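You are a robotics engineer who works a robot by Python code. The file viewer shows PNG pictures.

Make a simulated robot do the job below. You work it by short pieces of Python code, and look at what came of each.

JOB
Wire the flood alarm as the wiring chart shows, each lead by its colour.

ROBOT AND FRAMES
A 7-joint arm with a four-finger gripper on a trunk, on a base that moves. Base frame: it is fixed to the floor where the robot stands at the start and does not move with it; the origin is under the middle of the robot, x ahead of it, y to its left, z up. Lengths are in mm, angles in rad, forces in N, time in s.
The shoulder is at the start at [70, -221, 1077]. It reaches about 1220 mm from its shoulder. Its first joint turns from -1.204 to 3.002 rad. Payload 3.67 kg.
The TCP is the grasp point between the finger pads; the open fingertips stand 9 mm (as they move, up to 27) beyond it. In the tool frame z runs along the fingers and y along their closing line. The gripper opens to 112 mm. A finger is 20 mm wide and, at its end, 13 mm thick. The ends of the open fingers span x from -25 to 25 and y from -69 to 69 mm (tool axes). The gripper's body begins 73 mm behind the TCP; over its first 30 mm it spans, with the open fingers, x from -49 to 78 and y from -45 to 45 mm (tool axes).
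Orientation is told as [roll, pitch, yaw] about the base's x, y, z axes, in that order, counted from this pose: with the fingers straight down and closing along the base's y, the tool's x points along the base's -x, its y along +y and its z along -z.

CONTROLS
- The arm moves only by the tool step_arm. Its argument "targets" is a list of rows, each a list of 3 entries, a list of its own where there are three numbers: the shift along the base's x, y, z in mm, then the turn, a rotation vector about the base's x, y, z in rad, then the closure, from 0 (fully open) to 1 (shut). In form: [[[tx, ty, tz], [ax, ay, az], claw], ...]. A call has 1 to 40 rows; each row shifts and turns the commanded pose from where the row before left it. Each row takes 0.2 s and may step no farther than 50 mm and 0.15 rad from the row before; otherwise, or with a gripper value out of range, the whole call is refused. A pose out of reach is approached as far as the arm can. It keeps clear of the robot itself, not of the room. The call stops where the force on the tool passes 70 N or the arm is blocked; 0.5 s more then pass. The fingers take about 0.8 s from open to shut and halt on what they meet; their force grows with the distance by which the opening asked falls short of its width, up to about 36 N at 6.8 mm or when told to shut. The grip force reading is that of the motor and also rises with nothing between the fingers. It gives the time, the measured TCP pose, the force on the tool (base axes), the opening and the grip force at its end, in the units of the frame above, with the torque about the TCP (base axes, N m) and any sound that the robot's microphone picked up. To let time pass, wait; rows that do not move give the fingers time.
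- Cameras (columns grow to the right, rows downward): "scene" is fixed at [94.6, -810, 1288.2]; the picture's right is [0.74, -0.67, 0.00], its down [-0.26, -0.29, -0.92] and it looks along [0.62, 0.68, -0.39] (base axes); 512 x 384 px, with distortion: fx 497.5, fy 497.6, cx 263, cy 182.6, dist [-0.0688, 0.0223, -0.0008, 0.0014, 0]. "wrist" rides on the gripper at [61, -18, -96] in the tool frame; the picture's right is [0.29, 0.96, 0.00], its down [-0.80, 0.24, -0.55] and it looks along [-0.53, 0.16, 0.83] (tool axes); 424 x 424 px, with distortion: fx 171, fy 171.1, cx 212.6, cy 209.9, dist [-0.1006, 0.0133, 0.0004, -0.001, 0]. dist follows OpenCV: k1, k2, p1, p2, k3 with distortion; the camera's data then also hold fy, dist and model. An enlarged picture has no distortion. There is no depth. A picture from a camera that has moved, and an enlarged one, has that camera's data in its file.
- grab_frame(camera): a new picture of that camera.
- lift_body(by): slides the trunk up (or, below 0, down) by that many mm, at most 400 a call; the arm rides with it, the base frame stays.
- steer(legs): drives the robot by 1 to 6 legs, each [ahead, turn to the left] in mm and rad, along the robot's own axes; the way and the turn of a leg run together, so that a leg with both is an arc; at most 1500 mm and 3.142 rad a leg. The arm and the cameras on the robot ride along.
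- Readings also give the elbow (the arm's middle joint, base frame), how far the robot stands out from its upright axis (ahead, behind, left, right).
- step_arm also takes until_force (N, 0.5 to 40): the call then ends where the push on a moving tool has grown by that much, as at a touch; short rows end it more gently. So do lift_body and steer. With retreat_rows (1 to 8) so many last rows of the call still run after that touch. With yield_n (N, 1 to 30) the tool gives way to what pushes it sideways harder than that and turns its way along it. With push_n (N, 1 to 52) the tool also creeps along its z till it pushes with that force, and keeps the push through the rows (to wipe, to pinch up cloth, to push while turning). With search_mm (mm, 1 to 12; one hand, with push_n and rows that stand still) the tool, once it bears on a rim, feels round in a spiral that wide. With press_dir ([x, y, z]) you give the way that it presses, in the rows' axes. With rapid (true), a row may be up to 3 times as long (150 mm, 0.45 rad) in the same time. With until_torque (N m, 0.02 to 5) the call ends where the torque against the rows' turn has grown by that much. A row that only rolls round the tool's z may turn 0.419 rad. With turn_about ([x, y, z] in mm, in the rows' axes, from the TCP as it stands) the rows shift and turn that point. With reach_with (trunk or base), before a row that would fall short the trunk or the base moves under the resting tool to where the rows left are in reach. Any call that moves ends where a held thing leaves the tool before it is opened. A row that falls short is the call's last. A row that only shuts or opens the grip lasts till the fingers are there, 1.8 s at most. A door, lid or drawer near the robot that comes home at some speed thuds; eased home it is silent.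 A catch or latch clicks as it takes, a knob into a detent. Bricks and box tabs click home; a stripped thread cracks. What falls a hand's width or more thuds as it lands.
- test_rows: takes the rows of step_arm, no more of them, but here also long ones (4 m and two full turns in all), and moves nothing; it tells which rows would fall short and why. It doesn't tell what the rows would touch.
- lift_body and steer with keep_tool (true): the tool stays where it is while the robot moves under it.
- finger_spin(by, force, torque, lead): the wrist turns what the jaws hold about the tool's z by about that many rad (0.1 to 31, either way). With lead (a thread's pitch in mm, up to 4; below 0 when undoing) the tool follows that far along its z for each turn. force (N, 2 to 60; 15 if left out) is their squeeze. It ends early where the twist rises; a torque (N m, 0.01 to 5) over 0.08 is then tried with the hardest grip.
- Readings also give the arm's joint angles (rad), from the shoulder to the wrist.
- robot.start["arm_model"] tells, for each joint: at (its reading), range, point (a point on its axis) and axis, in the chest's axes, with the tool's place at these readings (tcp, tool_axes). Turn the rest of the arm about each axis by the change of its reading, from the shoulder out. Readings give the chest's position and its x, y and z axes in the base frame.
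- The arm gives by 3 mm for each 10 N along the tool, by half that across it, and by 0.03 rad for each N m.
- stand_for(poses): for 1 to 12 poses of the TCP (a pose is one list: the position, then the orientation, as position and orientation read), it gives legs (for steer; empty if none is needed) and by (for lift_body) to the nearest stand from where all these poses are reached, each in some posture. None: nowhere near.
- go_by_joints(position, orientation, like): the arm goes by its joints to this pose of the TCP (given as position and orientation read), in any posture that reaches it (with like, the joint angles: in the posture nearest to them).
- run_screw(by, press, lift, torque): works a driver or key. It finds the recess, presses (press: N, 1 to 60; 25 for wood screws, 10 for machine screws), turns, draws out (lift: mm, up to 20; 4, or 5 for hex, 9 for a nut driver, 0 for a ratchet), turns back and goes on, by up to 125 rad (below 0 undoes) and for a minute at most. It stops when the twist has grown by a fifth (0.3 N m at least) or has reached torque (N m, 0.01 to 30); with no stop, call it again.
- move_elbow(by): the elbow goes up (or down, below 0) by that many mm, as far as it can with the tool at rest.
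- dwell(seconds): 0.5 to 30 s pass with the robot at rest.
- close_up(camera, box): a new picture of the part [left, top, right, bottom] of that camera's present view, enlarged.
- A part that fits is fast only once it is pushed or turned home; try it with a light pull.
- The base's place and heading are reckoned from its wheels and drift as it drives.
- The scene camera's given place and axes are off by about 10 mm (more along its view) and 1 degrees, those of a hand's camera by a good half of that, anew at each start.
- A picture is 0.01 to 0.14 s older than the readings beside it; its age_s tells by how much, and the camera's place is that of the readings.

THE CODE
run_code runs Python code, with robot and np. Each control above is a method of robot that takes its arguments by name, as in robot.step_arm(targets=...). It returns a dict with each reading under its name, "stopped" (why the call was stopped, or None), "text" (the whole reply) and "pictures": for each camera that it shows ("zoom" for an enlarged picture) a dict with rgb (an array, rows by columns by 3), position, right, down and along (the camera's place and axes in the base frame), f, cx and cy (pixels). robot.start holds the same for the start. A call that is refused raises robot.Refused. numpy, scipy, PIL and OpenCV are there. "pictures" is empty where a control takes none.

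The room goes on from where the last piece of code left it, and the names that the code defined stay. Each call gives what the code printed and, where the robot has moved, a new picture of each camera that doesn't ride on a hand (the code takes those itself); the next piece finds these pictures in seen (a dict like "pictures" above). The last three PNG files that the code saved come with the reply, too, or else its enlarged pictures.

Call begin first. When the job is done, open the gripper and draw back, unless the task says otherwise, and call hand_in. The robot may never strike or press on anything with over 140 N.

Request:
begin()

```text
The code runs in /workdir/runs/start0.
time_s: 0.0
position: [477.5, -557.6, 1209.7]
orientation: [0.0, 0.001, -0.001]
ft_force: [-0.5, 0.7, -0.4]
moment: [-0.01, 0.01, -0.01]
grip_width: 111.8
gripper_force: 0.0
joint angles: [2.96, -0.086, -0.831, 1.916, 0.208, -1.171, -0.899]
elbow: [187.2, -203.6, 1584.3]
trunk travel left (down, up): [-525.0, 315.0]
robot x, y, heading: [1.7, -0.0, -0.0]
stands out: [543.0, 280.0, 300.0, 635.0]
chest position: [-0.3, -1.2, 1077.1]
chest axes: [[1.0, 0.0, -0.0001], [0.0, 1.0, 0.0004], [0.0001, -0.0004, 1.0]]
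at 0 s; pictures: scene
```

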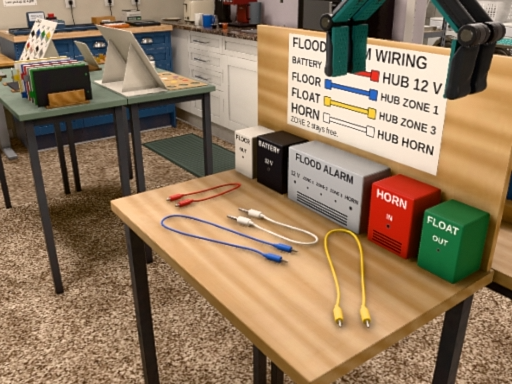

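```python
from PIL import Image
import cv2, json
print({k:v for k,v in robot.start.items() if k not in ('pictures','text')})
def save(p,name,s=1):
    im=Image.fromarray(p['rgb'])
    if s!=1: im=im.resize((int(im.width*s),int(im.height*s)),Image.LANCZOS)
    im.save(name)
r=robot.close_up(camera='scene',box=[270,20,460,180]); p=r['pictures']['zoom']; save(p,'a.png'); print({k:v for k,v in p.items() if k!='rgb'},p['rgb'].shape)
r=robot.close_up(camera='scene',box=[220,110,500,300]); p=r['pictures']['zoom']; save(p,'b.png')
r=robot.grab_frame(camera='wrist'); p=r['pictures']['wrist']; save(p,'c.png',2); print({k:v for k,v in p.items() if k!='rgb'})
```

```text
{'stopped': None, 'time_s': 0.0, 'position': [477.5, -557.6, 1209.7], 'orientation': [0.0, 0.001, -0.001], 'ft_force': [-0.5, 0.7, -0.4], 'moment': [-0.01, 0.01, -0.01], 'grip_width': 111.8, 'gripper_force': 0.0, 'joint angles': [2.96, -0.086, -0.831, 1.916, 0.208, -1.171, -0.899], 'elbow': [187.2, -203.6, 1584.3], 'trunk travel left (down, up)': [-525.0, 315.0], 'robot x, y, heading': [1.7, -0.0, -0.0], 'stands out': [543.0, 280.0, 300.0, 635.0], 'chest position': [-0.3, -1.2, 1077.1], 'chest axes': [[1.0, 0.0, -0.0001], [0.0, 1.0, 0.0004], [0.0001, -0.0004, 1.0]], 'arm_model': {'at': [2.96008, -0.08482, -0.83043, 1.9169, 0.20735, -1.17094, -0.8985], 'range': [[-1.15192, 2.96706], [-0.40143, 2.56563], [-2.56563, 2.56563], [0.03491, 2.51327], [-2.86234, 2.86234], [-2.00713, 2.00713], [-3.00197, 3.00197]], 'point': [[69.9, -135.8, 0.1], [69.9, -221.1, 0.2], [97.9, -207.8, 153.1], [188.1, -203.7, 507.6], [290.7, -320.6, 480.8], [478.0, -555.9, 353.9], [478.0, -555.9, 298.9]], 'axis': [[0.0, -1.0, 0.0004], [0.9836, -0.0001, -0.1805], [0.1798, 0.0851, 0.98], [0.7158, 0.672, -0.1897], [0.5737, -0.7209, -0.3889], [-0.7824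, -0.6227, 0.0], [0.0003, -0.0004, -1.0]], 'slides': [False, False, False, False, False, False, False], 'tcp': [478.1, -556.0, 132.4], 'tool_axes': [[-1.0, 0.0001, -0.0003], [0.0001, 1.0, -0.0004], [0.0003, -0.0004, -1.0]]}}
{'position': array([  94.6, -810. , 1288.2]), 'right': array([ 0.7406, -0.672 ,  0.    ]), 'down': array([-0.2592, -0.2856, -0.9226]), 'along': array([ 0.62  ,  0.6833, -0.3857]), 'f': 1176.2, 'cx': 11.4, 'cy': 390.1, 'age_s': 0.019} (384, 512, 3)
{'position': array([ 417.7, -576.7, 1304.4]), 'right': array([-0.289 ,  0.9573, -0.    ]), 'down': array([0.797 , 0.2406, 0.5541]), 'along': array([ 0.5304,  0.1602, -0.8325]), 'f': 171.0, 'cx': 212.6, 'cy': 209.9, 'fy': 171.1, 'dist': array([-0.1006,  0.0133,  0.0004, -0.001 ,  0.    ]), 'model': 'radial', 'age_s': 0.014}
at 0 s; pictures: a.png, b.png, c.png
```

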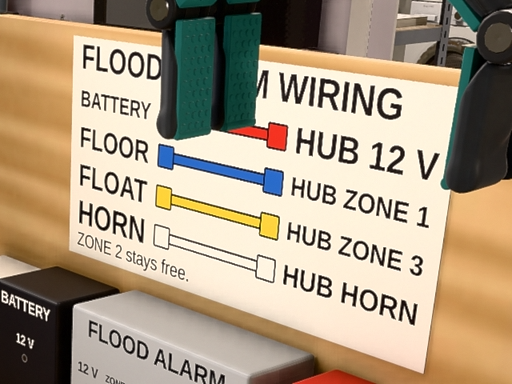

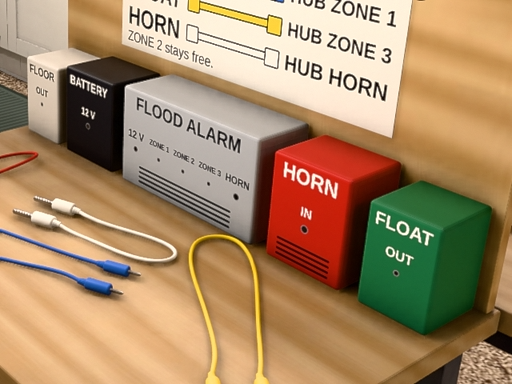

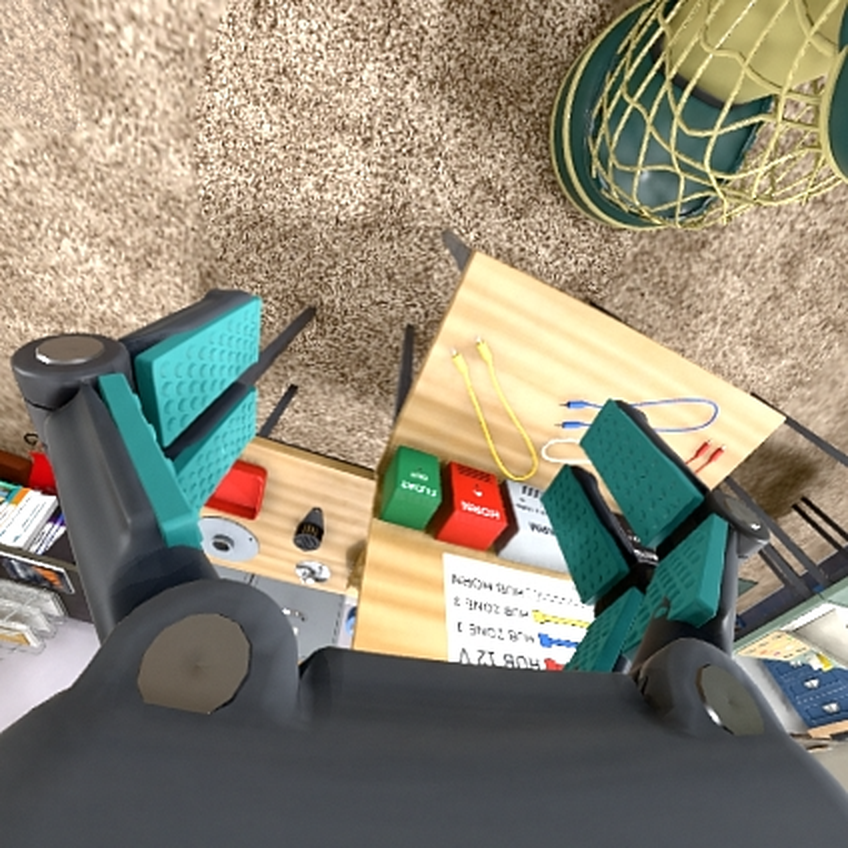

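```python
from scipy.spatial.transform import Rotation as Rot
np.set_printoptions(precision=2,suppress=True,linewidth=160)
def K(p): return np.array([[p['f'],0,p['cx']],[0,p.get('fy',p['f']),p['cy']],[0,0,1.]])
def D(p): return np.array(p.get('dist',np.zeros(5)),float)
def Rc(p): return np.array([p['right'],p['down'],p['along']],float).T
def ray(p,u,v):
    x=cv2.undistortPointsIter(np.array([[[u,v]]],float),K(p),D(p),None,None,(3,100,1e-9))[0,0]
    d=Rc(p)@np.array([x[0],x[1],1.]); return np.array(p['position'],float),d/np.linalg.norm(d)
def proj(p,P):
    P=np.atleast_2d(np.array(P,float)); q=(P-np.array(p['position']))@Rc(p)
    uv,_=cv2.projectPoints(q,np.zeros(3),np.zeros(3),K(p),D(p)); return uv[:,0,:].squeeze()
def tri(rays):
    A=np.zeros((3,3));b=np.zeros(3)
    for o,d in rays:
        M=np.eye(3)-np.outer(d,d);A+=M;b+=M@o
    P=np.linalg.solve(A,b)
    return P,[round(float(np.linalg.norm(np.cross(P-o,d))),2) for o,d in rays]
def onz(p,u,v,z):
    o,d=ray(p,u,v); return o+d*(z-o[2])/d[2]
W0=p
S0=robot.grab_frame(camera='scene')['pictures']['scene']
save(S0,'a.png',2)
for n,s,w in [('corner near',(302,381),(472/2,250/2)),('corner far-left',(110,202),(786/2,417/2)),('yel1',(339,318),(484/2,350/2)),('yel2',(365,318),(461/2,362/2)),('blue',(275,258),(578/2,405/2)),('blue2',(285,248),(572/2,425/2))]:
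    print(n,tri([ray(S0,*s),ray(W0,*w)]))
r=robot.close_up(camera='scene',box=[150,170,330,290]); save(r['pictures']['zoom'],'b.png',2)
r=robot.close_up(camera='scene',box=[280,150,380,240]); save(r['pictures']['zoom'],'c.png',2)
```

```text
corner near (array([ 450.28, -497.96,  822.36]), [5.28, 5.28])
corner far-left (array([520.71, 180.4 , 816.03]), [2.59, 2.59])
yel1 (array([ 582.55, -436.67,  816.56]), [3.1, 3.1])
yel2 (array([ 611.69, -463.02,  815.95]), [2.88, 2.88])
blue (array([ 624.09, -251.44,  822.17]), [5.01, 5.01])
blue2 (array([ 663.29, -238.55,  821.31]), [3.91, 3.91])
at 0 s; pictures: a.png, b.png, c.png
```

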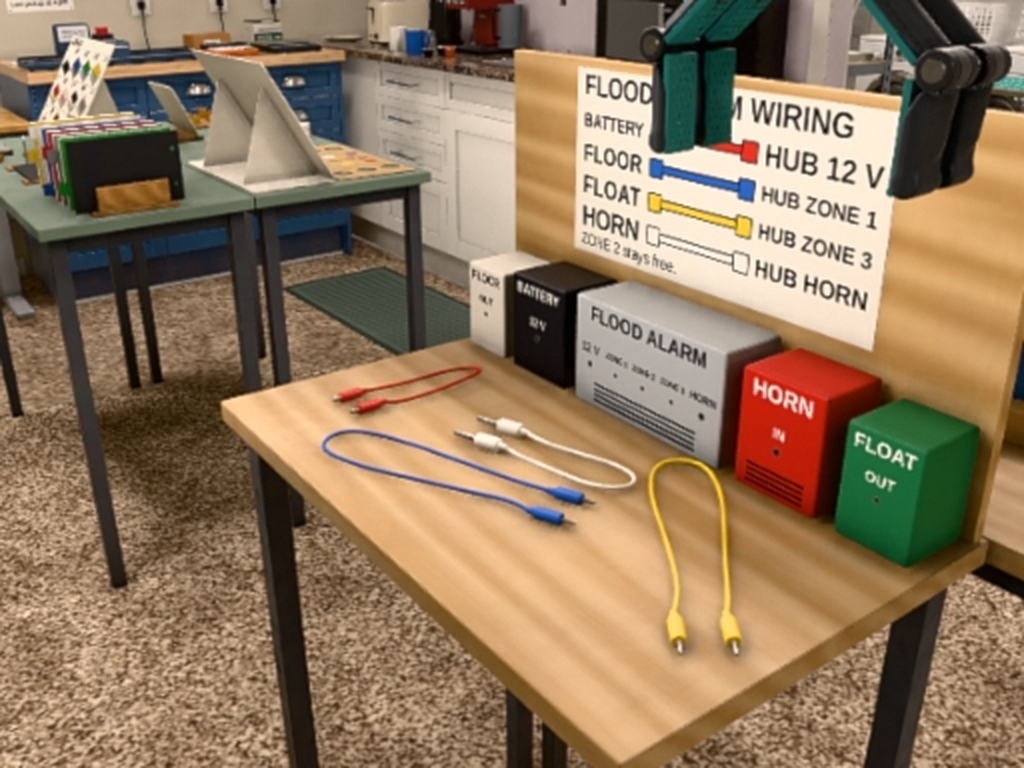

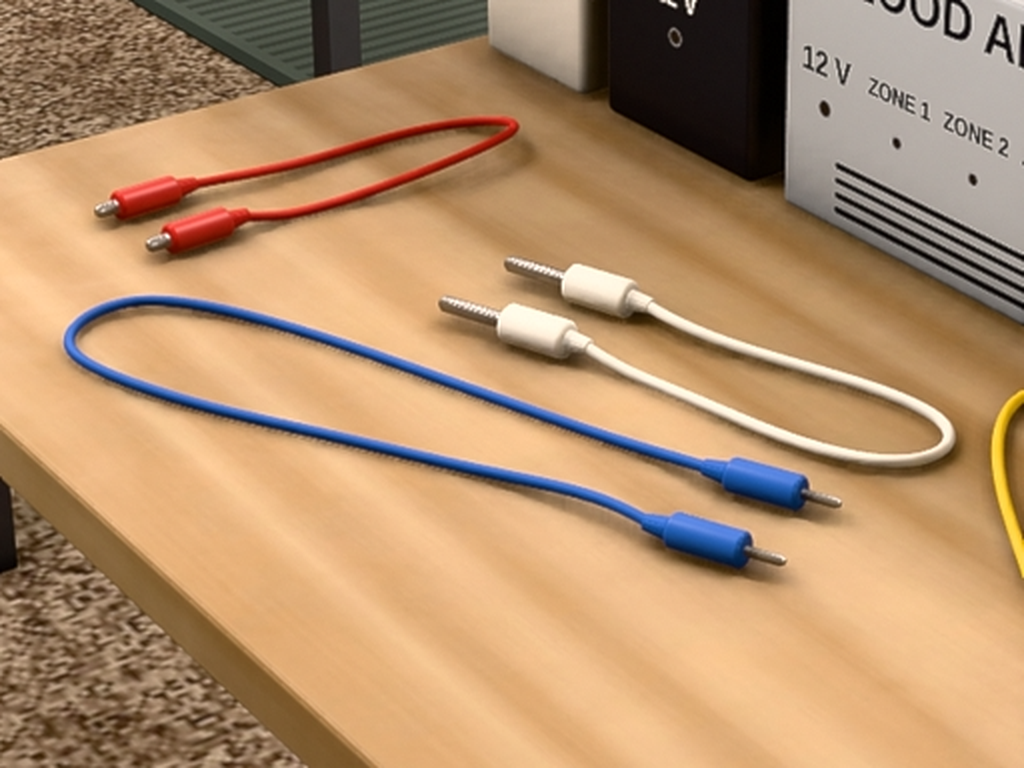

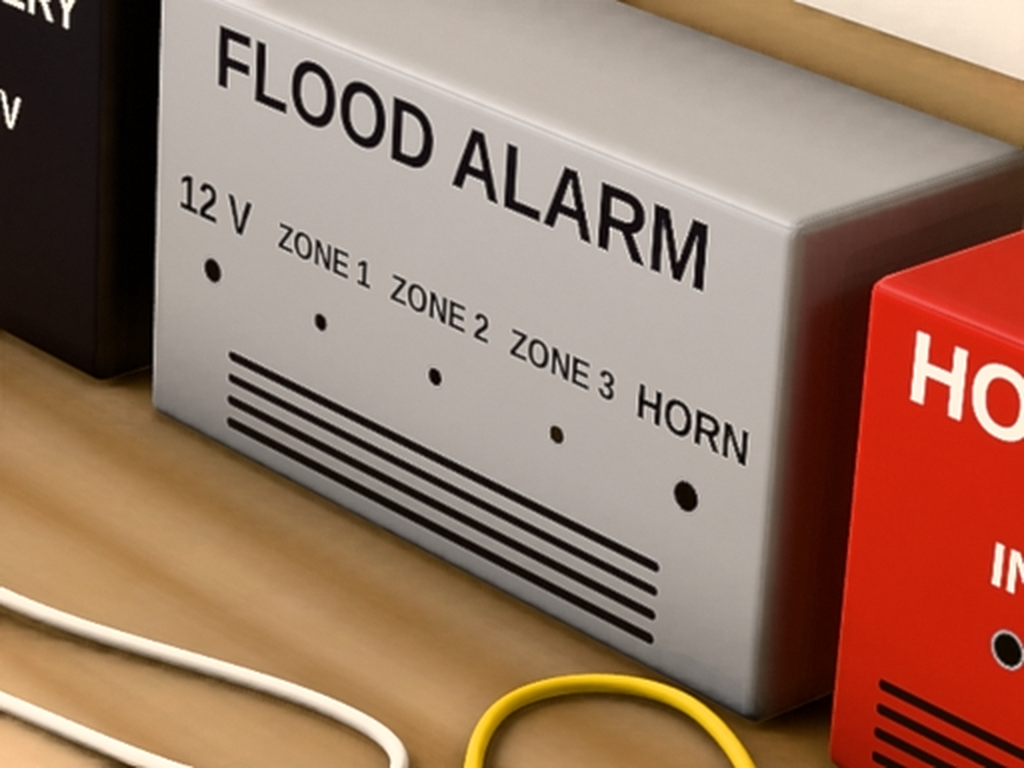

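```python
for n,s in [('corner near',(604,762)),('far-left',(222,402)),('back right',(987,542)),('green fl',(836,530)),('green fr',(905,567)),('green br',(964,538)),('red fl',(736,480)),('red fr',(812,518)),('hub fl',(577,398)),('hub fr',(718,469)),('bat fl',(514,362)),('bat fr',(565,388)),('floor fl',(471,342)),('floor fr',(505,358)),
 ('red1',(350,395)),('red2',(370,406)),('redloop',(478,370)),('wh1',(510,428)),('wh2',(488,442)),('whloop',(634,478)),('bl1',(568,495)),('bl2',(546,516)),('blloop',(324,445)),('y1',(676,630)),('y2',(730,630)),('yloop',(680,460))]:
    print(n,onz(S0,s[0]/2,s[1]/2,815))
```

```text
corner near [ 452.95 -488.5   815.  ]
far-left [525.16 180.65 815.  ]
back right [ 883.96 -539.34  815.  ]
green fl [ 803.94 -437.64  815.  ]
green fr [ 795.61 -508.94  815.  ]
green br [ 875.33 -522.37  815.  ]
red fl [ 812.05 -322.    815.  ]
red fr [ 805.77 -411.65  815.  ]
hub fl [833.11 -82.84 815.  ]
hub fr [ 816.95 -296.41  815.  ]
bat fl [851.14  45.97 815.  ]
bat fr [842.58 -53.49 815.  ]
floor fl [854.82 134.77 815.  ]
floor fr [851.47  63.37 815.  ]
red1 [644.93  98.73 815.  ]
red2 [645.21  58.12 815.  ]
redloop [801.71  56.41 815.  ]
wh1 [725.31 -89.37 815.  ]
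wh2 [686.59 -98.65 815.  ]
whloop [ 742.05 -252.49  815.  ]
bl1 [ 671.76 -232.67  815.  ]
bl2 [ 630.6 -246.2  815. ]
blloop [555.57  10.18 815.  ]
y1 [ 590.25 -432.42  815.  ]
y2 [ 620.3 -460.2  815. ]
yloop [ 803.8  -258.83  815.  ]
at 0 s; pictures: none, as the robot has not moved
```

```python
R0=np.diag([-1.,1,-1])
def Rof(o): return Rot.from_euler('xyz',o).as_matrix()@R0
ST={'r':robot.start,'claw':0.0}
def upd(r):
    if 'position' in r: ST['r']=r
    return r
def pos(): return np.array(ST['r']['position'],float)
def ori(): return np.array(ST['r']['orientation'],float)
def show(r):
    print('t',r.get('time_s'),'pos',r.get('position'),'ori',r.get('orientation'),'F',r.get('ft_force'),'M',r.get('moment'),'w',r.get('grip_width'),'gf',r.get('gripper_force'),'stop',r.get('stopped'))
def rows_to(P,o=None,claw=None,step=40,astep=0.12,P0=None,o0=None,dyaw=None):
    P0=pos() if P0 is None else np.array(P0,float); o0=ori() if o0 is None else o0
    claw=ST['claw'] if claw is None else claw
    dp=np.array(P,float)-P0
    rv=np.zeros(3) if o is None else Rot.from_matrix(Rof(o)@Rof(o0).T).as_rotvec()
    n=max(1,int(np.ceil(max(np.linalg.norm(dp)/step,np.linalg.norm(rv)/astep))))
    return [[(dp/n).tolist(),(rv/n).tolist(),claw] for _ in range(n)]
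def run(rows,quiet=False,**k):
    for i in range(0,len(rows),40):
        r=upd(robot.step_arm(targets=rows[i:i+40],**k))
        if r['stopped']: break
    ST['claw']=rows[-1][2]
    if not quiet or r['stopped']: show(r)
    return r
def move(P,o=None,claw=None,step=40,astep=0.12,quiet=False,**k):
    return run(rows_to(P,o,claw,step,astep),quiet=quiet,**k)
def wr(): return robot.grab_frame(camera='wrist')['pictures']['wrist']
def zoom(cam,box): return robot.close_up(camera=cam,box=[int(b) for b in box])['pictures']['zoom']
rows=rows_to([620,-250,1060],[0,0,0])
print(robot.test_rows(targets=rows)['text'])
r=run(rows); print(r['text']); print(r['pictures'].keys())
W1=wr(); save(W1,'a.png',2)
save(zoom('scene',[270,20,460,180]),'b.png')
```

```text
every row is in reach
t 2.6 pos [620.0, -250.6, 1055.9] ori [0.0, 0.001, -0.001] F [0.7, -0.7, -0.4] M [-0.03, -0.04, 0.0] w 111.8 gf 0.0 stop None
time_s: 2.6
position: [620.0, -250.6, 1055.9]
orientation: [0.0, 0.001, -0.001]
ft_force: [0.7, -0.7, -0.4]
moment: [-0.03, -0.04, 0.0]
grip_width: 111.8
gripper_force: 0.0
joint angles: [2.848, -0.236, -0.227, 2.037, 0.368, -0.895, -0.394]
elbow: [252.5, -108.7, 1554.5]
joints allow a turn about the tool's z of: [0.0, -3.84]
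trunk travel left (down, up): [-525.0, 315.0]
robot x, y, heading: [1.7, -0.0, -0.0]
stands out: [688.0, 280.0, 300.0, 327.0]
chest position: [-0.4, -1.5, 1077.5]
chest axes: [[1.0, -0.0001, 0.0], [0.0001, 1.0, 0.0006], [0.0, -0.0006, 1.0]]
dict_keys([])
at 3 s; pictures: scene, a.png, b.png
```

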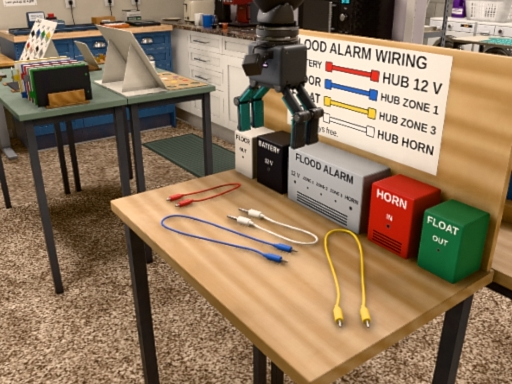

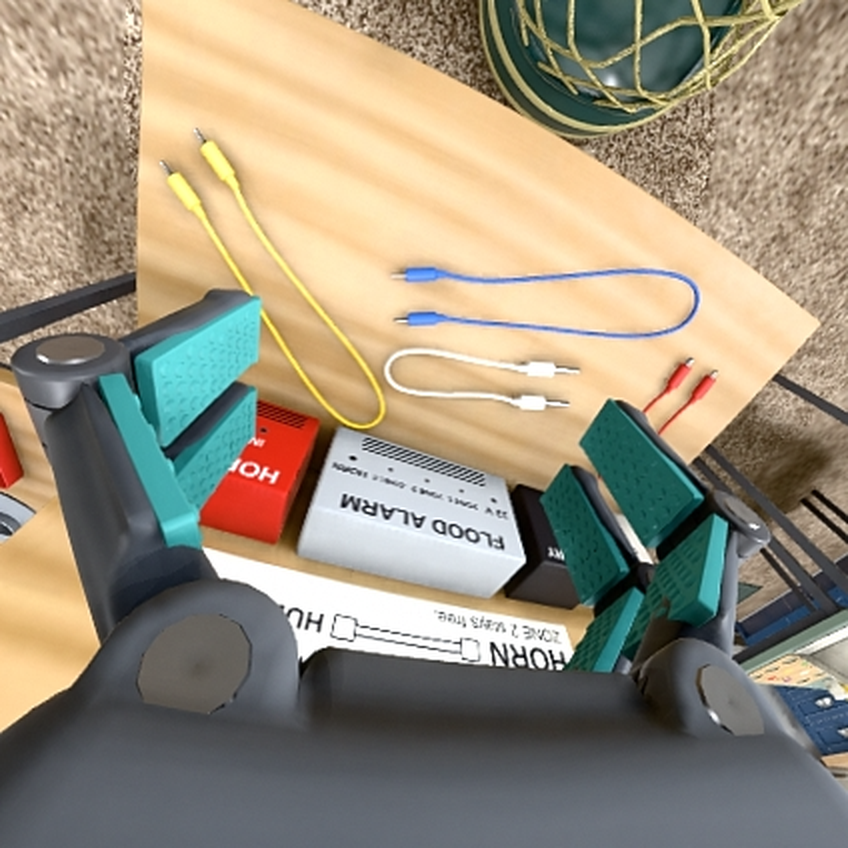

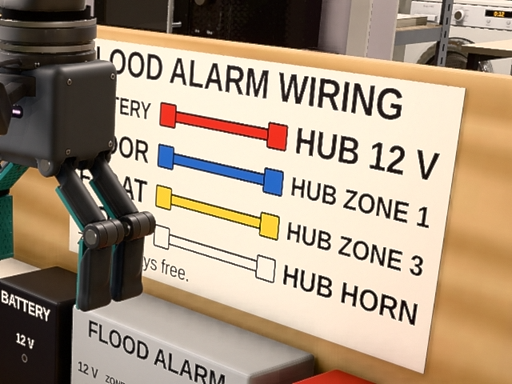

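```python
def zoom_at(cam,P,half,full=None):
    full=full or robot.grab_frame(camera=cam)['pictures'][cam]
    u,v=proj(full,P); H,Wd=full['rgb'].shape[:2]
    hx=half; hy=half*H/Wd
    u=min(max(u,hx),Wd-hx); v=min(max(v,hy),H-hy)
    z=zoom(cam,[round(u-hx),round(v-hy),round(u+hx),round(v+hy)])
    z['cam']=cam; z['tcp']=pos(); z['ori']=ori(); z['full_R']=Rc(full)
    return z
r=upd(robot.dwell(seconds=0.5)); show(r)
z=zoom_at('wrist',[825,-190,880],70); print({k:v for k,v in z.items() if k!='rgb'},z['rgb'].shape); save(z,'a.png',2)
for yaw in [1.6,-1.6,2.4,-2.4,3.1,-3.1]:
    print(yaw,robot.test_rows(targets=[[[0,0,0],[0,0,yaw],0]])['text'])
```

```text
t 3.2 pos [620.2, -250.4, 1056.1] ori [0.0, 0.001, -0.001] F [-0.7, 0.1, -0.2] M [-0.01, 0.0, 0.03] w 111.8 gf 0.0 stop None
{'position': array([ 561.5, -268.4, 1154.2]), 'right': array([-0.29,  0.96,  0.  ]), 'down': array([0.8 , 0.24, 0.55]), 'along': array([ 0.53,  0.16, -0.83]), 'f': 488.8, 'cx': 213.2, 'cy': 103.8, 'age_s': 0.028, 'cam': 'wrist', 'tcp': array([ 620.2, -250.4, 1056.1]), 'ori': array([ 0.,  0., -0.]), 'full_R': array([[-0.29,  0.8 ,  0.53],
       [ 0.96,  0.24,  0.16],
       [ 0.  ,  0.55, -0.83]])} (424, 424, 3)
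1.6 every row is in reach
-1.6 every row is in reach
2.4 every row is in reach
-2.4 every row is in reach
3.1 every row is in reach
-3.1 every row is in reach
at 3 s; pictures: scene, a.png
```

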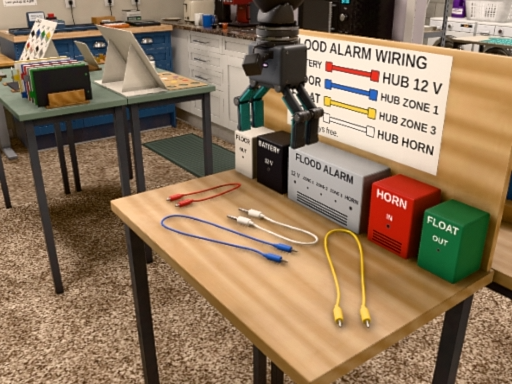

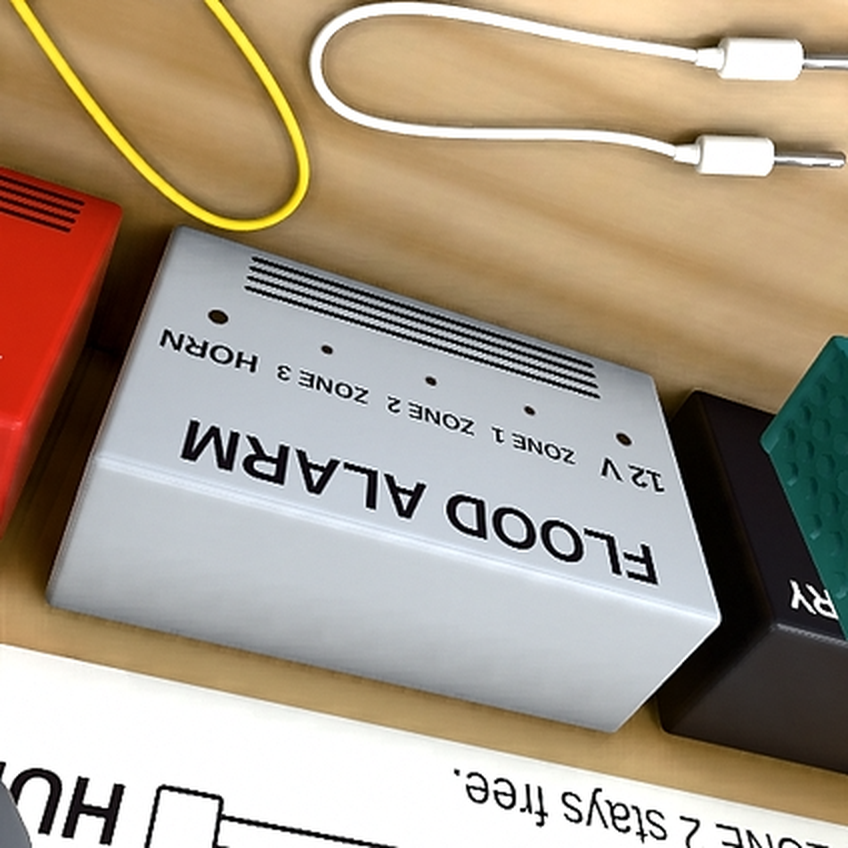

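```python
VIEWS=[]
def snap(targets):
    upd(robot.dwell(seconds=0.5))
    f=wr(); f['tcp']=pos(); f['ori']=ori(); f['cam']='wrist'
    zs=[zoom_at('wrist',P,h,f) for P,h in targets]
    VIEWS.append((f,zs))
    print(pos(),np.round(ori(),4).tolist(),'cam in tool',Rof(ori()).T@(f['position']-pos()))
    return f,zs
HUB=[825,-190,880]
snap([(HUB,70)])
for P,o in [([660,-190,960],[0,0,-0.1]),([680,-190,950],[0,-0.35,-0.1]),([680,-100,980],[0,0,-0.7]),([680,-290,980],[0,0,0.5]),([690,-400,950],[0,0,-0.1]),([690,-470,950],[0,-0.2,0.2]),([700,-330,950],[0.2,0,-0.6])]:
    r=move(P,o)
    f,zs=snap([(HUB,70),([808,-420,870],70)] if P[1]<-280 else [(HUB,70),([848,40,870],70)])
def sheet(ims,name,cols=3,s=1):
    ims=[i['rgb'] if isinstance(i,dict) else i for i in ims]
    h=max(i.shape[0] for i in ims); w=max(i.shape[1] for i in ims)
    rows=(len(ims)+cols-1)//cols
    o=np.zeros((rows*h,cols*w,3),np.uint8)
    for k,i in enumerate(ims): o[k//cols*h:k//cols*h+i.shape[0],k%cols*w:k%cols*w+i.shape[1]]=i
    im=Image.fromarray(o)
    if s!=1: im=im.resize((int(im.width*s),int(im.height*s)),Image.LANCZOS)
    im.save(name)
sheet([z for f,zs in VIEWS for z in zs],'a.png',4)
```

```text
[ 620.1 -250.5 1056.1] [0.0, 0.001, -0.001] cam in tool [ 58.78 -18.06 -98.04]
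t 4.9 pos [658.5, -187.9, 960.7] ori [-0.002, 0.004, -0.096] F [-0.8, 0.6, -0.2] M [0.0, -0.03, 0.01] w 111.8 gf 0.0 stop None
[ 658.7 -188.4  960.9] [0.002, 0.002, -0.096] cam in tool [ 59.87 -17.51 -97.12]
t 6.4 pos [679.7, -188.1, 952.7] ori [-0.008, -0.354, -0.101] F [0.2, 0.0, 0.3] M [0.02, -0.03, -0.03] w 111.8 gf 0.1 stop None
[ 679.9 -188.4  952.3] [-0.008, -0.354, -0.101] cam in tool [ 59.34 -18.38 -94.81]
t 9.7 pos [682.1, -101.0, 980.1] ori [0.006, 0.0, -0.701] F [-0.5, 0.5, 0.0] M [0.0, -0.03, 0.03] w 111.8 gf 0.1 stop None
[ 682.1 -101.1  979.9] [0.008, 0.0, -0.701] cam in tool [ 58.16 -17.3  -96.84]
t 13.0 pos [680.0, -291.9, 979.3] ori [-0.004, -0.002, 0.499] F [0.3, 0.7, -0.5] M [0.0, -0.02, -0.02] w 111.8 gf 0.1 stop None
[ 680.  -292.3  979.1] [-0.002, -0.002, 0.498] cam in tool [ 59.87 -18.76 -96.08]
t 15.1 pos [690.7, -398.0, 951.2] ori [0.001, -0.002, -0.096] F [-0.1, 0.3, -0.2] M [-0.03, -0.02, -0.05] w 111.8 gf 0.1 stop None
[ 689.9 -398.   949.6] [0.001, -0.002, -0.095] cam in tool [ 59.99 -18.8  -95.64]
t 17.4 pos [689.0, -472.4, 949.4] ori [0.003, -0.197, 0.195] F [-0.4, 0.7, 0.0] M [0.04, -0.02, 0.01] w 111.8 gf 0.1 stop None
[ 689.1 -472.2  949.4] [0.003, -0.197, 0.195] cam in tool [ 59.46 -18.35 -97.99]
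t 20.5 pos [699.1, -328.1, 951.6] ori [0.196, -0.004, -0.594] F [-0.3, 0.4, -0.3] M [-0.02, -0.02, -0.01] w 111.8 gf 0.1 stop None
[ 699.1 -328.2  951.6] [0.196, -0.004, -0.594] cam in tool [ 60.63 -17.84 -96.87]
at 21 s; pictures: scene, a.png
```

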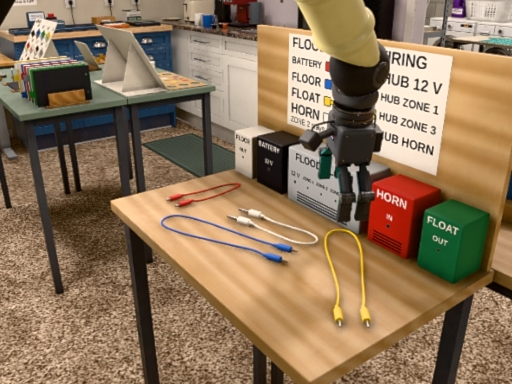

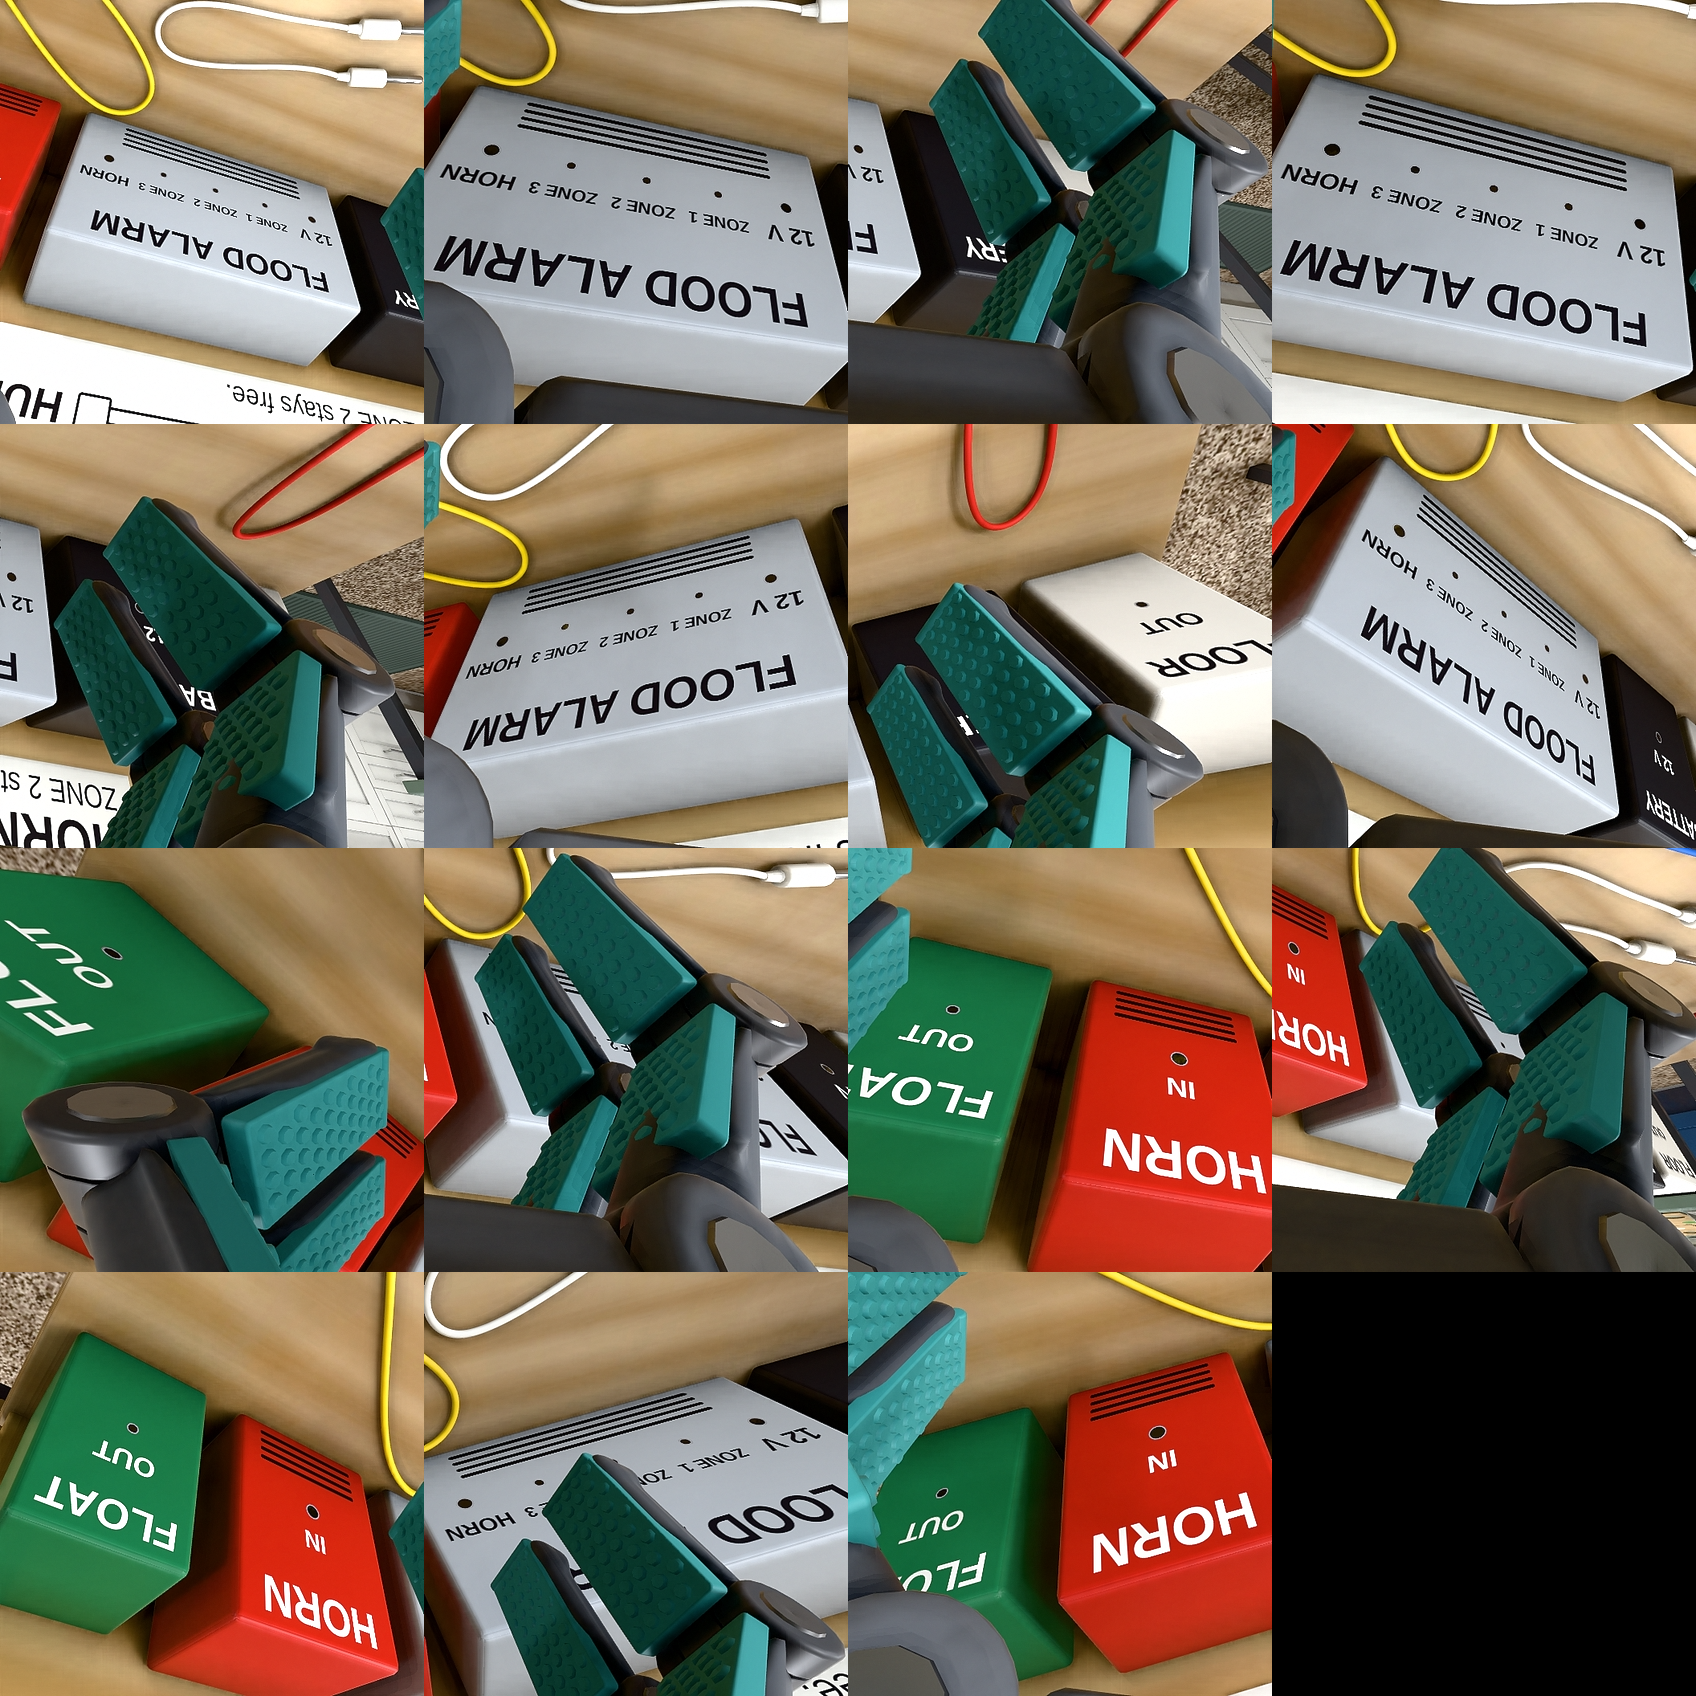

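```python
n0=len(VIEWS)
move([680,-200,980],[0,0,-0.1],quiet=True)
for P,o in [([710,-20,960],[0,0,-0.1]),([720,90,950],[0,-0.2,-0.5]),([700,20,990],[0,0,0.3]),([740,60,930],[0,0,-0.1])]:
    r=move(P,o)
    f,zs=snap([([848,40,870],70)])
sheet([z for f,zs in VIEWS[n0:] for z in zs],'a.png',2)
SZ=[]
move([620,50,1050],[0,0,-0.1])
for box in [[228,120,308,180],[280,160,366,224],[360,190,456,262]]:
    SZ.append(zoom('scene',box))
sheet(SZ,'b.png',2)
```

```text
t 24.0 pos [711.6, -19.4, 957.6] ori [-0.002, 0.004, -0.1] F [-0.1, 0.0, -0.6] M [-0.01, -0.01, 0.0] w 111.8 gf 0.1 stop None
[711.9 -19.3 957.2] [0.002, 0.002, -0.1] cam in tool [ 60.03 -17.47 -96.32]
t 26.7 pos [719.8, 88.2, 951.2] ori [0.003, -0.193, -0.498] F [0.4, -0.1, -1.0] M [0.05, -0.01, 0.03] w 111.8 gf 0.1 stop None
[719.6  89.3 950.9] [0.006, -0.194, -0.493] cam in tool [ 60.78 -17.51 -97.86]
t 29.0 pos [699.6, 20.4, 990.7] ori [-0.001, -0.007, 0.293] F [-0.3, -0.5, -0.9] M [-0.03, -0.02, 0.01] w 111.8 gf 0.1 stop None
[699.5  20.7 990.9] [-0.002, -0.006, 0.292] cam in tool [ 59.39 -19.03 -95.72]
t 30.9 pos [739.3, 58.0, 931.3] ori [0.002, 0.002, -0.094] F [-1.2, -0.2, -0.5] M [0.02, -0.01, -0.02] w 111.8 gf 0.0 stop None
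[739.2  58.2 931.3] [0.001, 0.002, -0.092] cam in tool [ 60.36 -18.31 -96.4 ]
t 33.1 pos [622.1, 51.1, 1049.1] ori [-0.003, -0.001, -0.101] F [-1.1, -0.6, 0.5] M [-0.03, -0.03, 0.0] w 111.8 gf 0.1 stop None
at 33 s; pictures: scene, a.png, b.png
```

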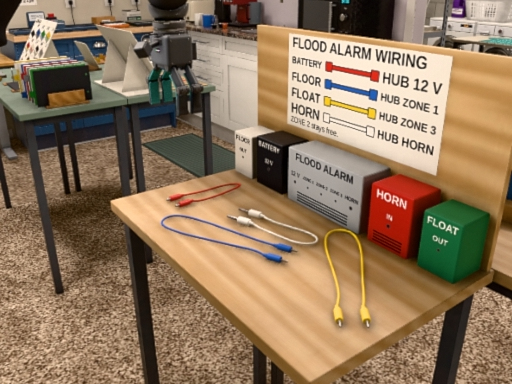

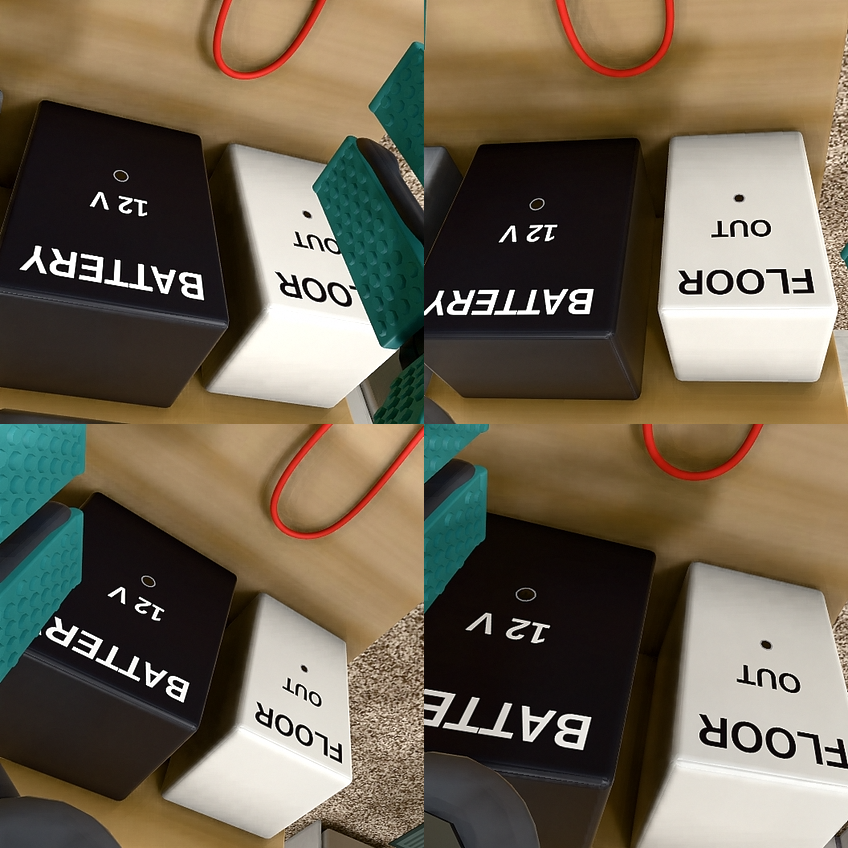

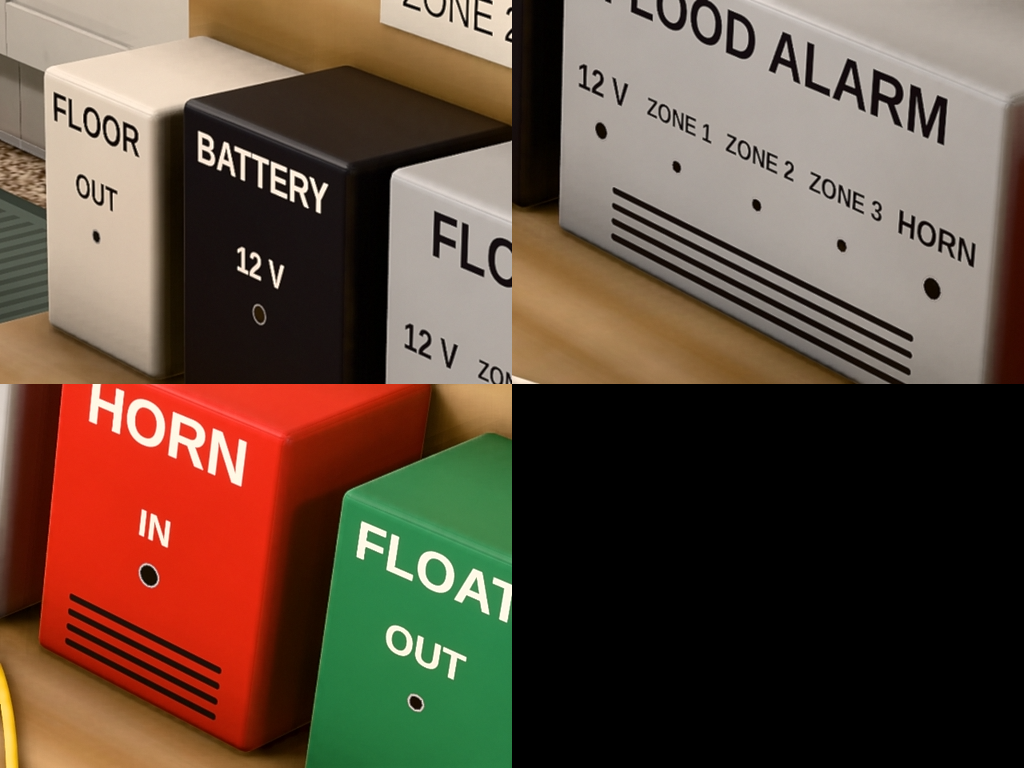

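```python
ZS=[z for f,zs in VIEWS for z in zs]
obs={0:dict(hh=(109,158),z3=(163,175),z2=(215,190),z1=(265,205),hv=(312,219)),
1:dict(hh=(67,150),z3=(147,165),z2=(222,180),z1=(293,194),hv=(362,208)),
3:dict(hh=(60,150),z3=(143,169),z2=(222,188),z1=(296,206),hv=(368,224)),
5:dict(hh=(78,217),z3=(141,202),z2=(206,187),z1=(275,171),hv=(347,154)),
6:dict(floor=(293,180)),
7:dict(hh=(127,106),z3=(183,151),z2=(232,190),z1=(275,224),hv=(313,254),bat=(386,313)),
8:dict(flt=(112,105)),10:dict(flt=(104,162),horn=(331,210)),11:dict(horn=(21,100)),12:dict(flt=(133,156),horn=(313,240)),
13:dict(hh=(41,231),z3=(115,210),z1=(261,169),hv=(333,149)),14:dict(flt=(93,221),horn=(309,161)),
15:dict(bat=(121,176),floor=(307,214)),16:dict(bat=(113,204),floor=(315,198)),17:dict(bat=(148,157),floor=(304,244)),18:dict(bat=(101,170),floor=(342,220))}
sobs={0:dict(floor=(96,237),bat=(259,314)),1:dict(hv=(89,131),z1=(165,167),z2=(244,205),z3=(329,245),hh=(420,288)),2:dict(horn=(149,191),flt=(416,319))}
from scipy import ndimage as ndi
def refine(p,u,v,ring=False,R=13):
    im=p['rgb'].astype(float); u0,v0=int(round(u)),int(round(v))
    a=im[max(v0-R,0):v0+R+1,max(u0-R,0):u0+R+1]
    bg=np.median(np.concatenate([a[0],a[-1],a[:,0],a[:,-1]]),axis=0)
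    d=np.linalg.norm(a-bg,axis=2); m=ndi.binary_fill_holes(d>0.4*np.percentile(d,97))
    lab,n=ndi.label(m); cy,cx=v0-max(v0-R,0),u0-max(u0-R,0)
    l=lab[cy,cx]
    if l==0: return (u,v)
    c=ndi.center_of_mass(lab==l); return (c[1]+max(u0-R,0),c[0]+max(v0-R,0))
OB=[]
for i,d in obs.items():
    for n,uv in d.items():
        q=refine(ZS[i],*uv); 
        if np.hypot(q[0]-uv[0],q[1]-uv[1])>1.5: print('far',i,n,uv,q); q=uv
        OB.append((ZS[i],n,q))
for i,d in sobs.items():
    SZ[i]['cam']='scene'
    for n,uv in d.items():
        q=refine(SZ[i],*uv,R=16); 
        if np.hypot(q[0]-uv[0],q[1]-uv[1])>1.5: print('far',i,n,uv,q); q=uv
        OB.append((SZ[i],n,q))
names=['floor','bat','hv','z1','z2','z3','hh','horn','flt']
X0={n:tri([ray(p,*q) for p,m,q in OB if m==n and p['cam']=='wrist']) for n in names}
for n in names: print(n,X0[n])
from scipy.optimize import least_squares
CT=np.array([61,-18,-96.])
def corr(p,cw,cs,mode=0):
    q=dict(p); R=Rc(p)
    if p['cam']=='wrist':
        c=cw; base=np.array(p['position'],float) if mode==0 else p['tcp']+Rof(p['ori'])@CT
    else: c=cs; base=np.array(p['position'],float)
    q['position']=base+R@c[:3]; R2=R@Rot.from_rotvec(c[3:6]).as_matrix()
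    q['right'],q['down'],q['along']=R2.T; return q
for mode in (0,1):
    def res(x):
        cw,cs=x[:6],x[6:12]; X=x[12:].reshape(-1,3); e=[]
        for p,n,q in OB:
            c=corr(p,cw,cs,mode); P=X[names.index(n)]
            e+=list((proj(c,P)-q)/c['f']*np.linalg.norm(P-c['position'])/0.5)
        e+=list(cw[:3]/5)+list(cw[3:]/0.01)+list(cs[:3]/10)+list(cs[3:]/0.017)
        return np.array(e)
    s=least_squares(res,np.r_[np.zeros(12),np.array([X0[n][0] for n in names]).ravel()],x_scale=np.r_[[1,1,1,.003,.003,.003]*2,np.ones(27)])
    print(mode,'rms mm',np.sqrt(np.mean(s.fun[:-12]**2))*0.5,'cw',s.x[:3],np.degrees(s.x[3:6]),'cs',s.x[6:9],np.degrees(s.x[9:12]))
    print(s.x[12:].reshape(-1,3))
    if mode==0: s0=s
    else: s1=s
```

```text
floor (array([843.57,  95.78, 874.95]), [1.36, 1.23, 0.83, 0.2, 0.57])
bat (array([830.48, -10.22, 877.84]), [1.39, 1.18, 1.0, 0.27, 0.5])
hv (array([ 820.88, -106.21,  877.23]), [1.12, 0.3, 2.53, 2.01, 1.67, 1.48])
z1 (array([ 816.65, -148.1 ,  877.32]), [1.15, 0.09, 2.58, 1.92, 1.62, 1.46])
z2 (array([ 812.64, -190.01,  877.65]), [0.98, 0.43, 2.88, 1.83, 1.42])
z3 (array([ 808.04, -231.94,  877.79]), [1.3, 0.08, 2.73, 2.1, 1.52, 1.42])
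hh (array([ 803.72, -273.93,  878.07]), [1.28, 0.17, 2.72, 2.11, 1.52, 1.35])
horn (array([ 792.14, -367.31,  879.78]), [0.34, 0.41, 0.37, 0.72])
flt (array([ 782.02, -472.94,  879.83]), [1.28, 0.96, 0.36, 1.49])
0 rms mm 0.6300192841528671 cw [-2.38 -4.63  9.91] [ 0.24  0.59 -0.02] cs [-10.27  -3.44   0.96] [-0.2   0.22  0.18]
[[ 841.52   94.86  866.79]
 [ 830.17   -9.59  867.45]
 [ 819.08 -106.6   868.57]
 [ 815.31 -147.98  868.27]
 [ 811.8  -189.47  867.95]
 [ 807.71 -230.98  867.92]
 [ 803.84 -272.6   867.81]
 [ 794.52 -366.17  868.2 ]
 [ 784.91 -472.04  867.32]]
1 rms mm 0.6079881087051786 cw [-2.23 -6.75  9.32] [-0.25  0.7  -0.09] cs [-4.69  0.23  0.95] [ 0.   -0.18  0.31]
[[ 837.83   95.35  868.43]
 [ 827.84   -8.48  868.62]
 [ 818.17 -104.98  867.97]
 [ 814.21 -146.69  867.79]
 [ 810.34 -188.36  867.65]
 [ 806.37 -230.08  867.55]
 [ 802.44 -271.83  867.46]
 [ 793.86 -364.99  866.84]
 [ 783.71 -471.54  866.53]]
at 33 s; pictures: none, as the robot has not moved
```

```python
CW=s0.x[:6].copy(); CS=s0.x[6:12].copy()
SOCK=dict(zip(names,s0.x[12:].reshape(-1,3)))
move([600,-300,960],[0,0,-0.1])
for c in [0.5,0.7,0.8,0.88]:
    r=run([[[0,0,0],[0,0,0],c]]*2)
z=zoom_at('scene',pos()+[0,0,50],70); save(z,'a.png',2)
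f=wr(); save(f,'b.png',2)
move([600,-300,960],[0,0,-0.75])
z=zoom_at('scene',pos()+[0,0,50],70)
move([600,-300,960],[0,0,0.8])
z2=zoom_at('scene',pos()+[0,0,50],70); sheet([z,z2],'c.png',2,1.5)
```

```text
t 35.6 pos [597.8, -298.0, 961.5] ori [-0.001, -0.001, -0.101] F [-0.6, 1.1, -0.3] M [-0.01, 0.01, 0.02] w 111.8 gf 0.0 stop None
t 36.6 pos [598.7, -298.4, 961.7] ori [-0.001, 0.001, -0.101] F [-1.0, 0.3, 0.4] M [-0.02, -0.02, 0.03] w 56.0 gf 0.0 stop None
t 37.4 pos [598.9, -298.3, 962.2] ori [-0.001, 0.001, -0.101] F [0.1, 0.1, 0.0] M [0.01, 0.01, -0.02] w 34.1 gf 0.1 stop None
t 38.2 pos [598.3, -298.1, 961.9] ori [-0.001, 0.0, -0.103] F [-0.2, 0.1, 0.3] M [-0.01, -0.02, -0.01] w 22.3 gf 0.1 stop None
t 39.0 pos [598.3, -298.7, 960.1] ori [-0.001, 0.0, -0.103] F [0.3, 0.1, -0.5] M [0.03, 0.0, -0.03] w 12.7 gf 0.0 stop None
t 40.7 pos [600.8, -299.4, 959.1] ori [0.004, 0.003, -0.749] F [-0.8, -0.5, -0.3] M [0.02, -0.02, -0.03] w 12.7 gf 0.1 stop None
t 43.7 pos [601.1, -300.6, 960.9] ori [-0.007, -0.007, 0.8] F [0.5, 0.7, -0.6] M [-0.05, -0.03, -0.02] w 12.7 gf 0.1 stop None
at 44 s; pictures: scene, a.png, b.png, c.png
```

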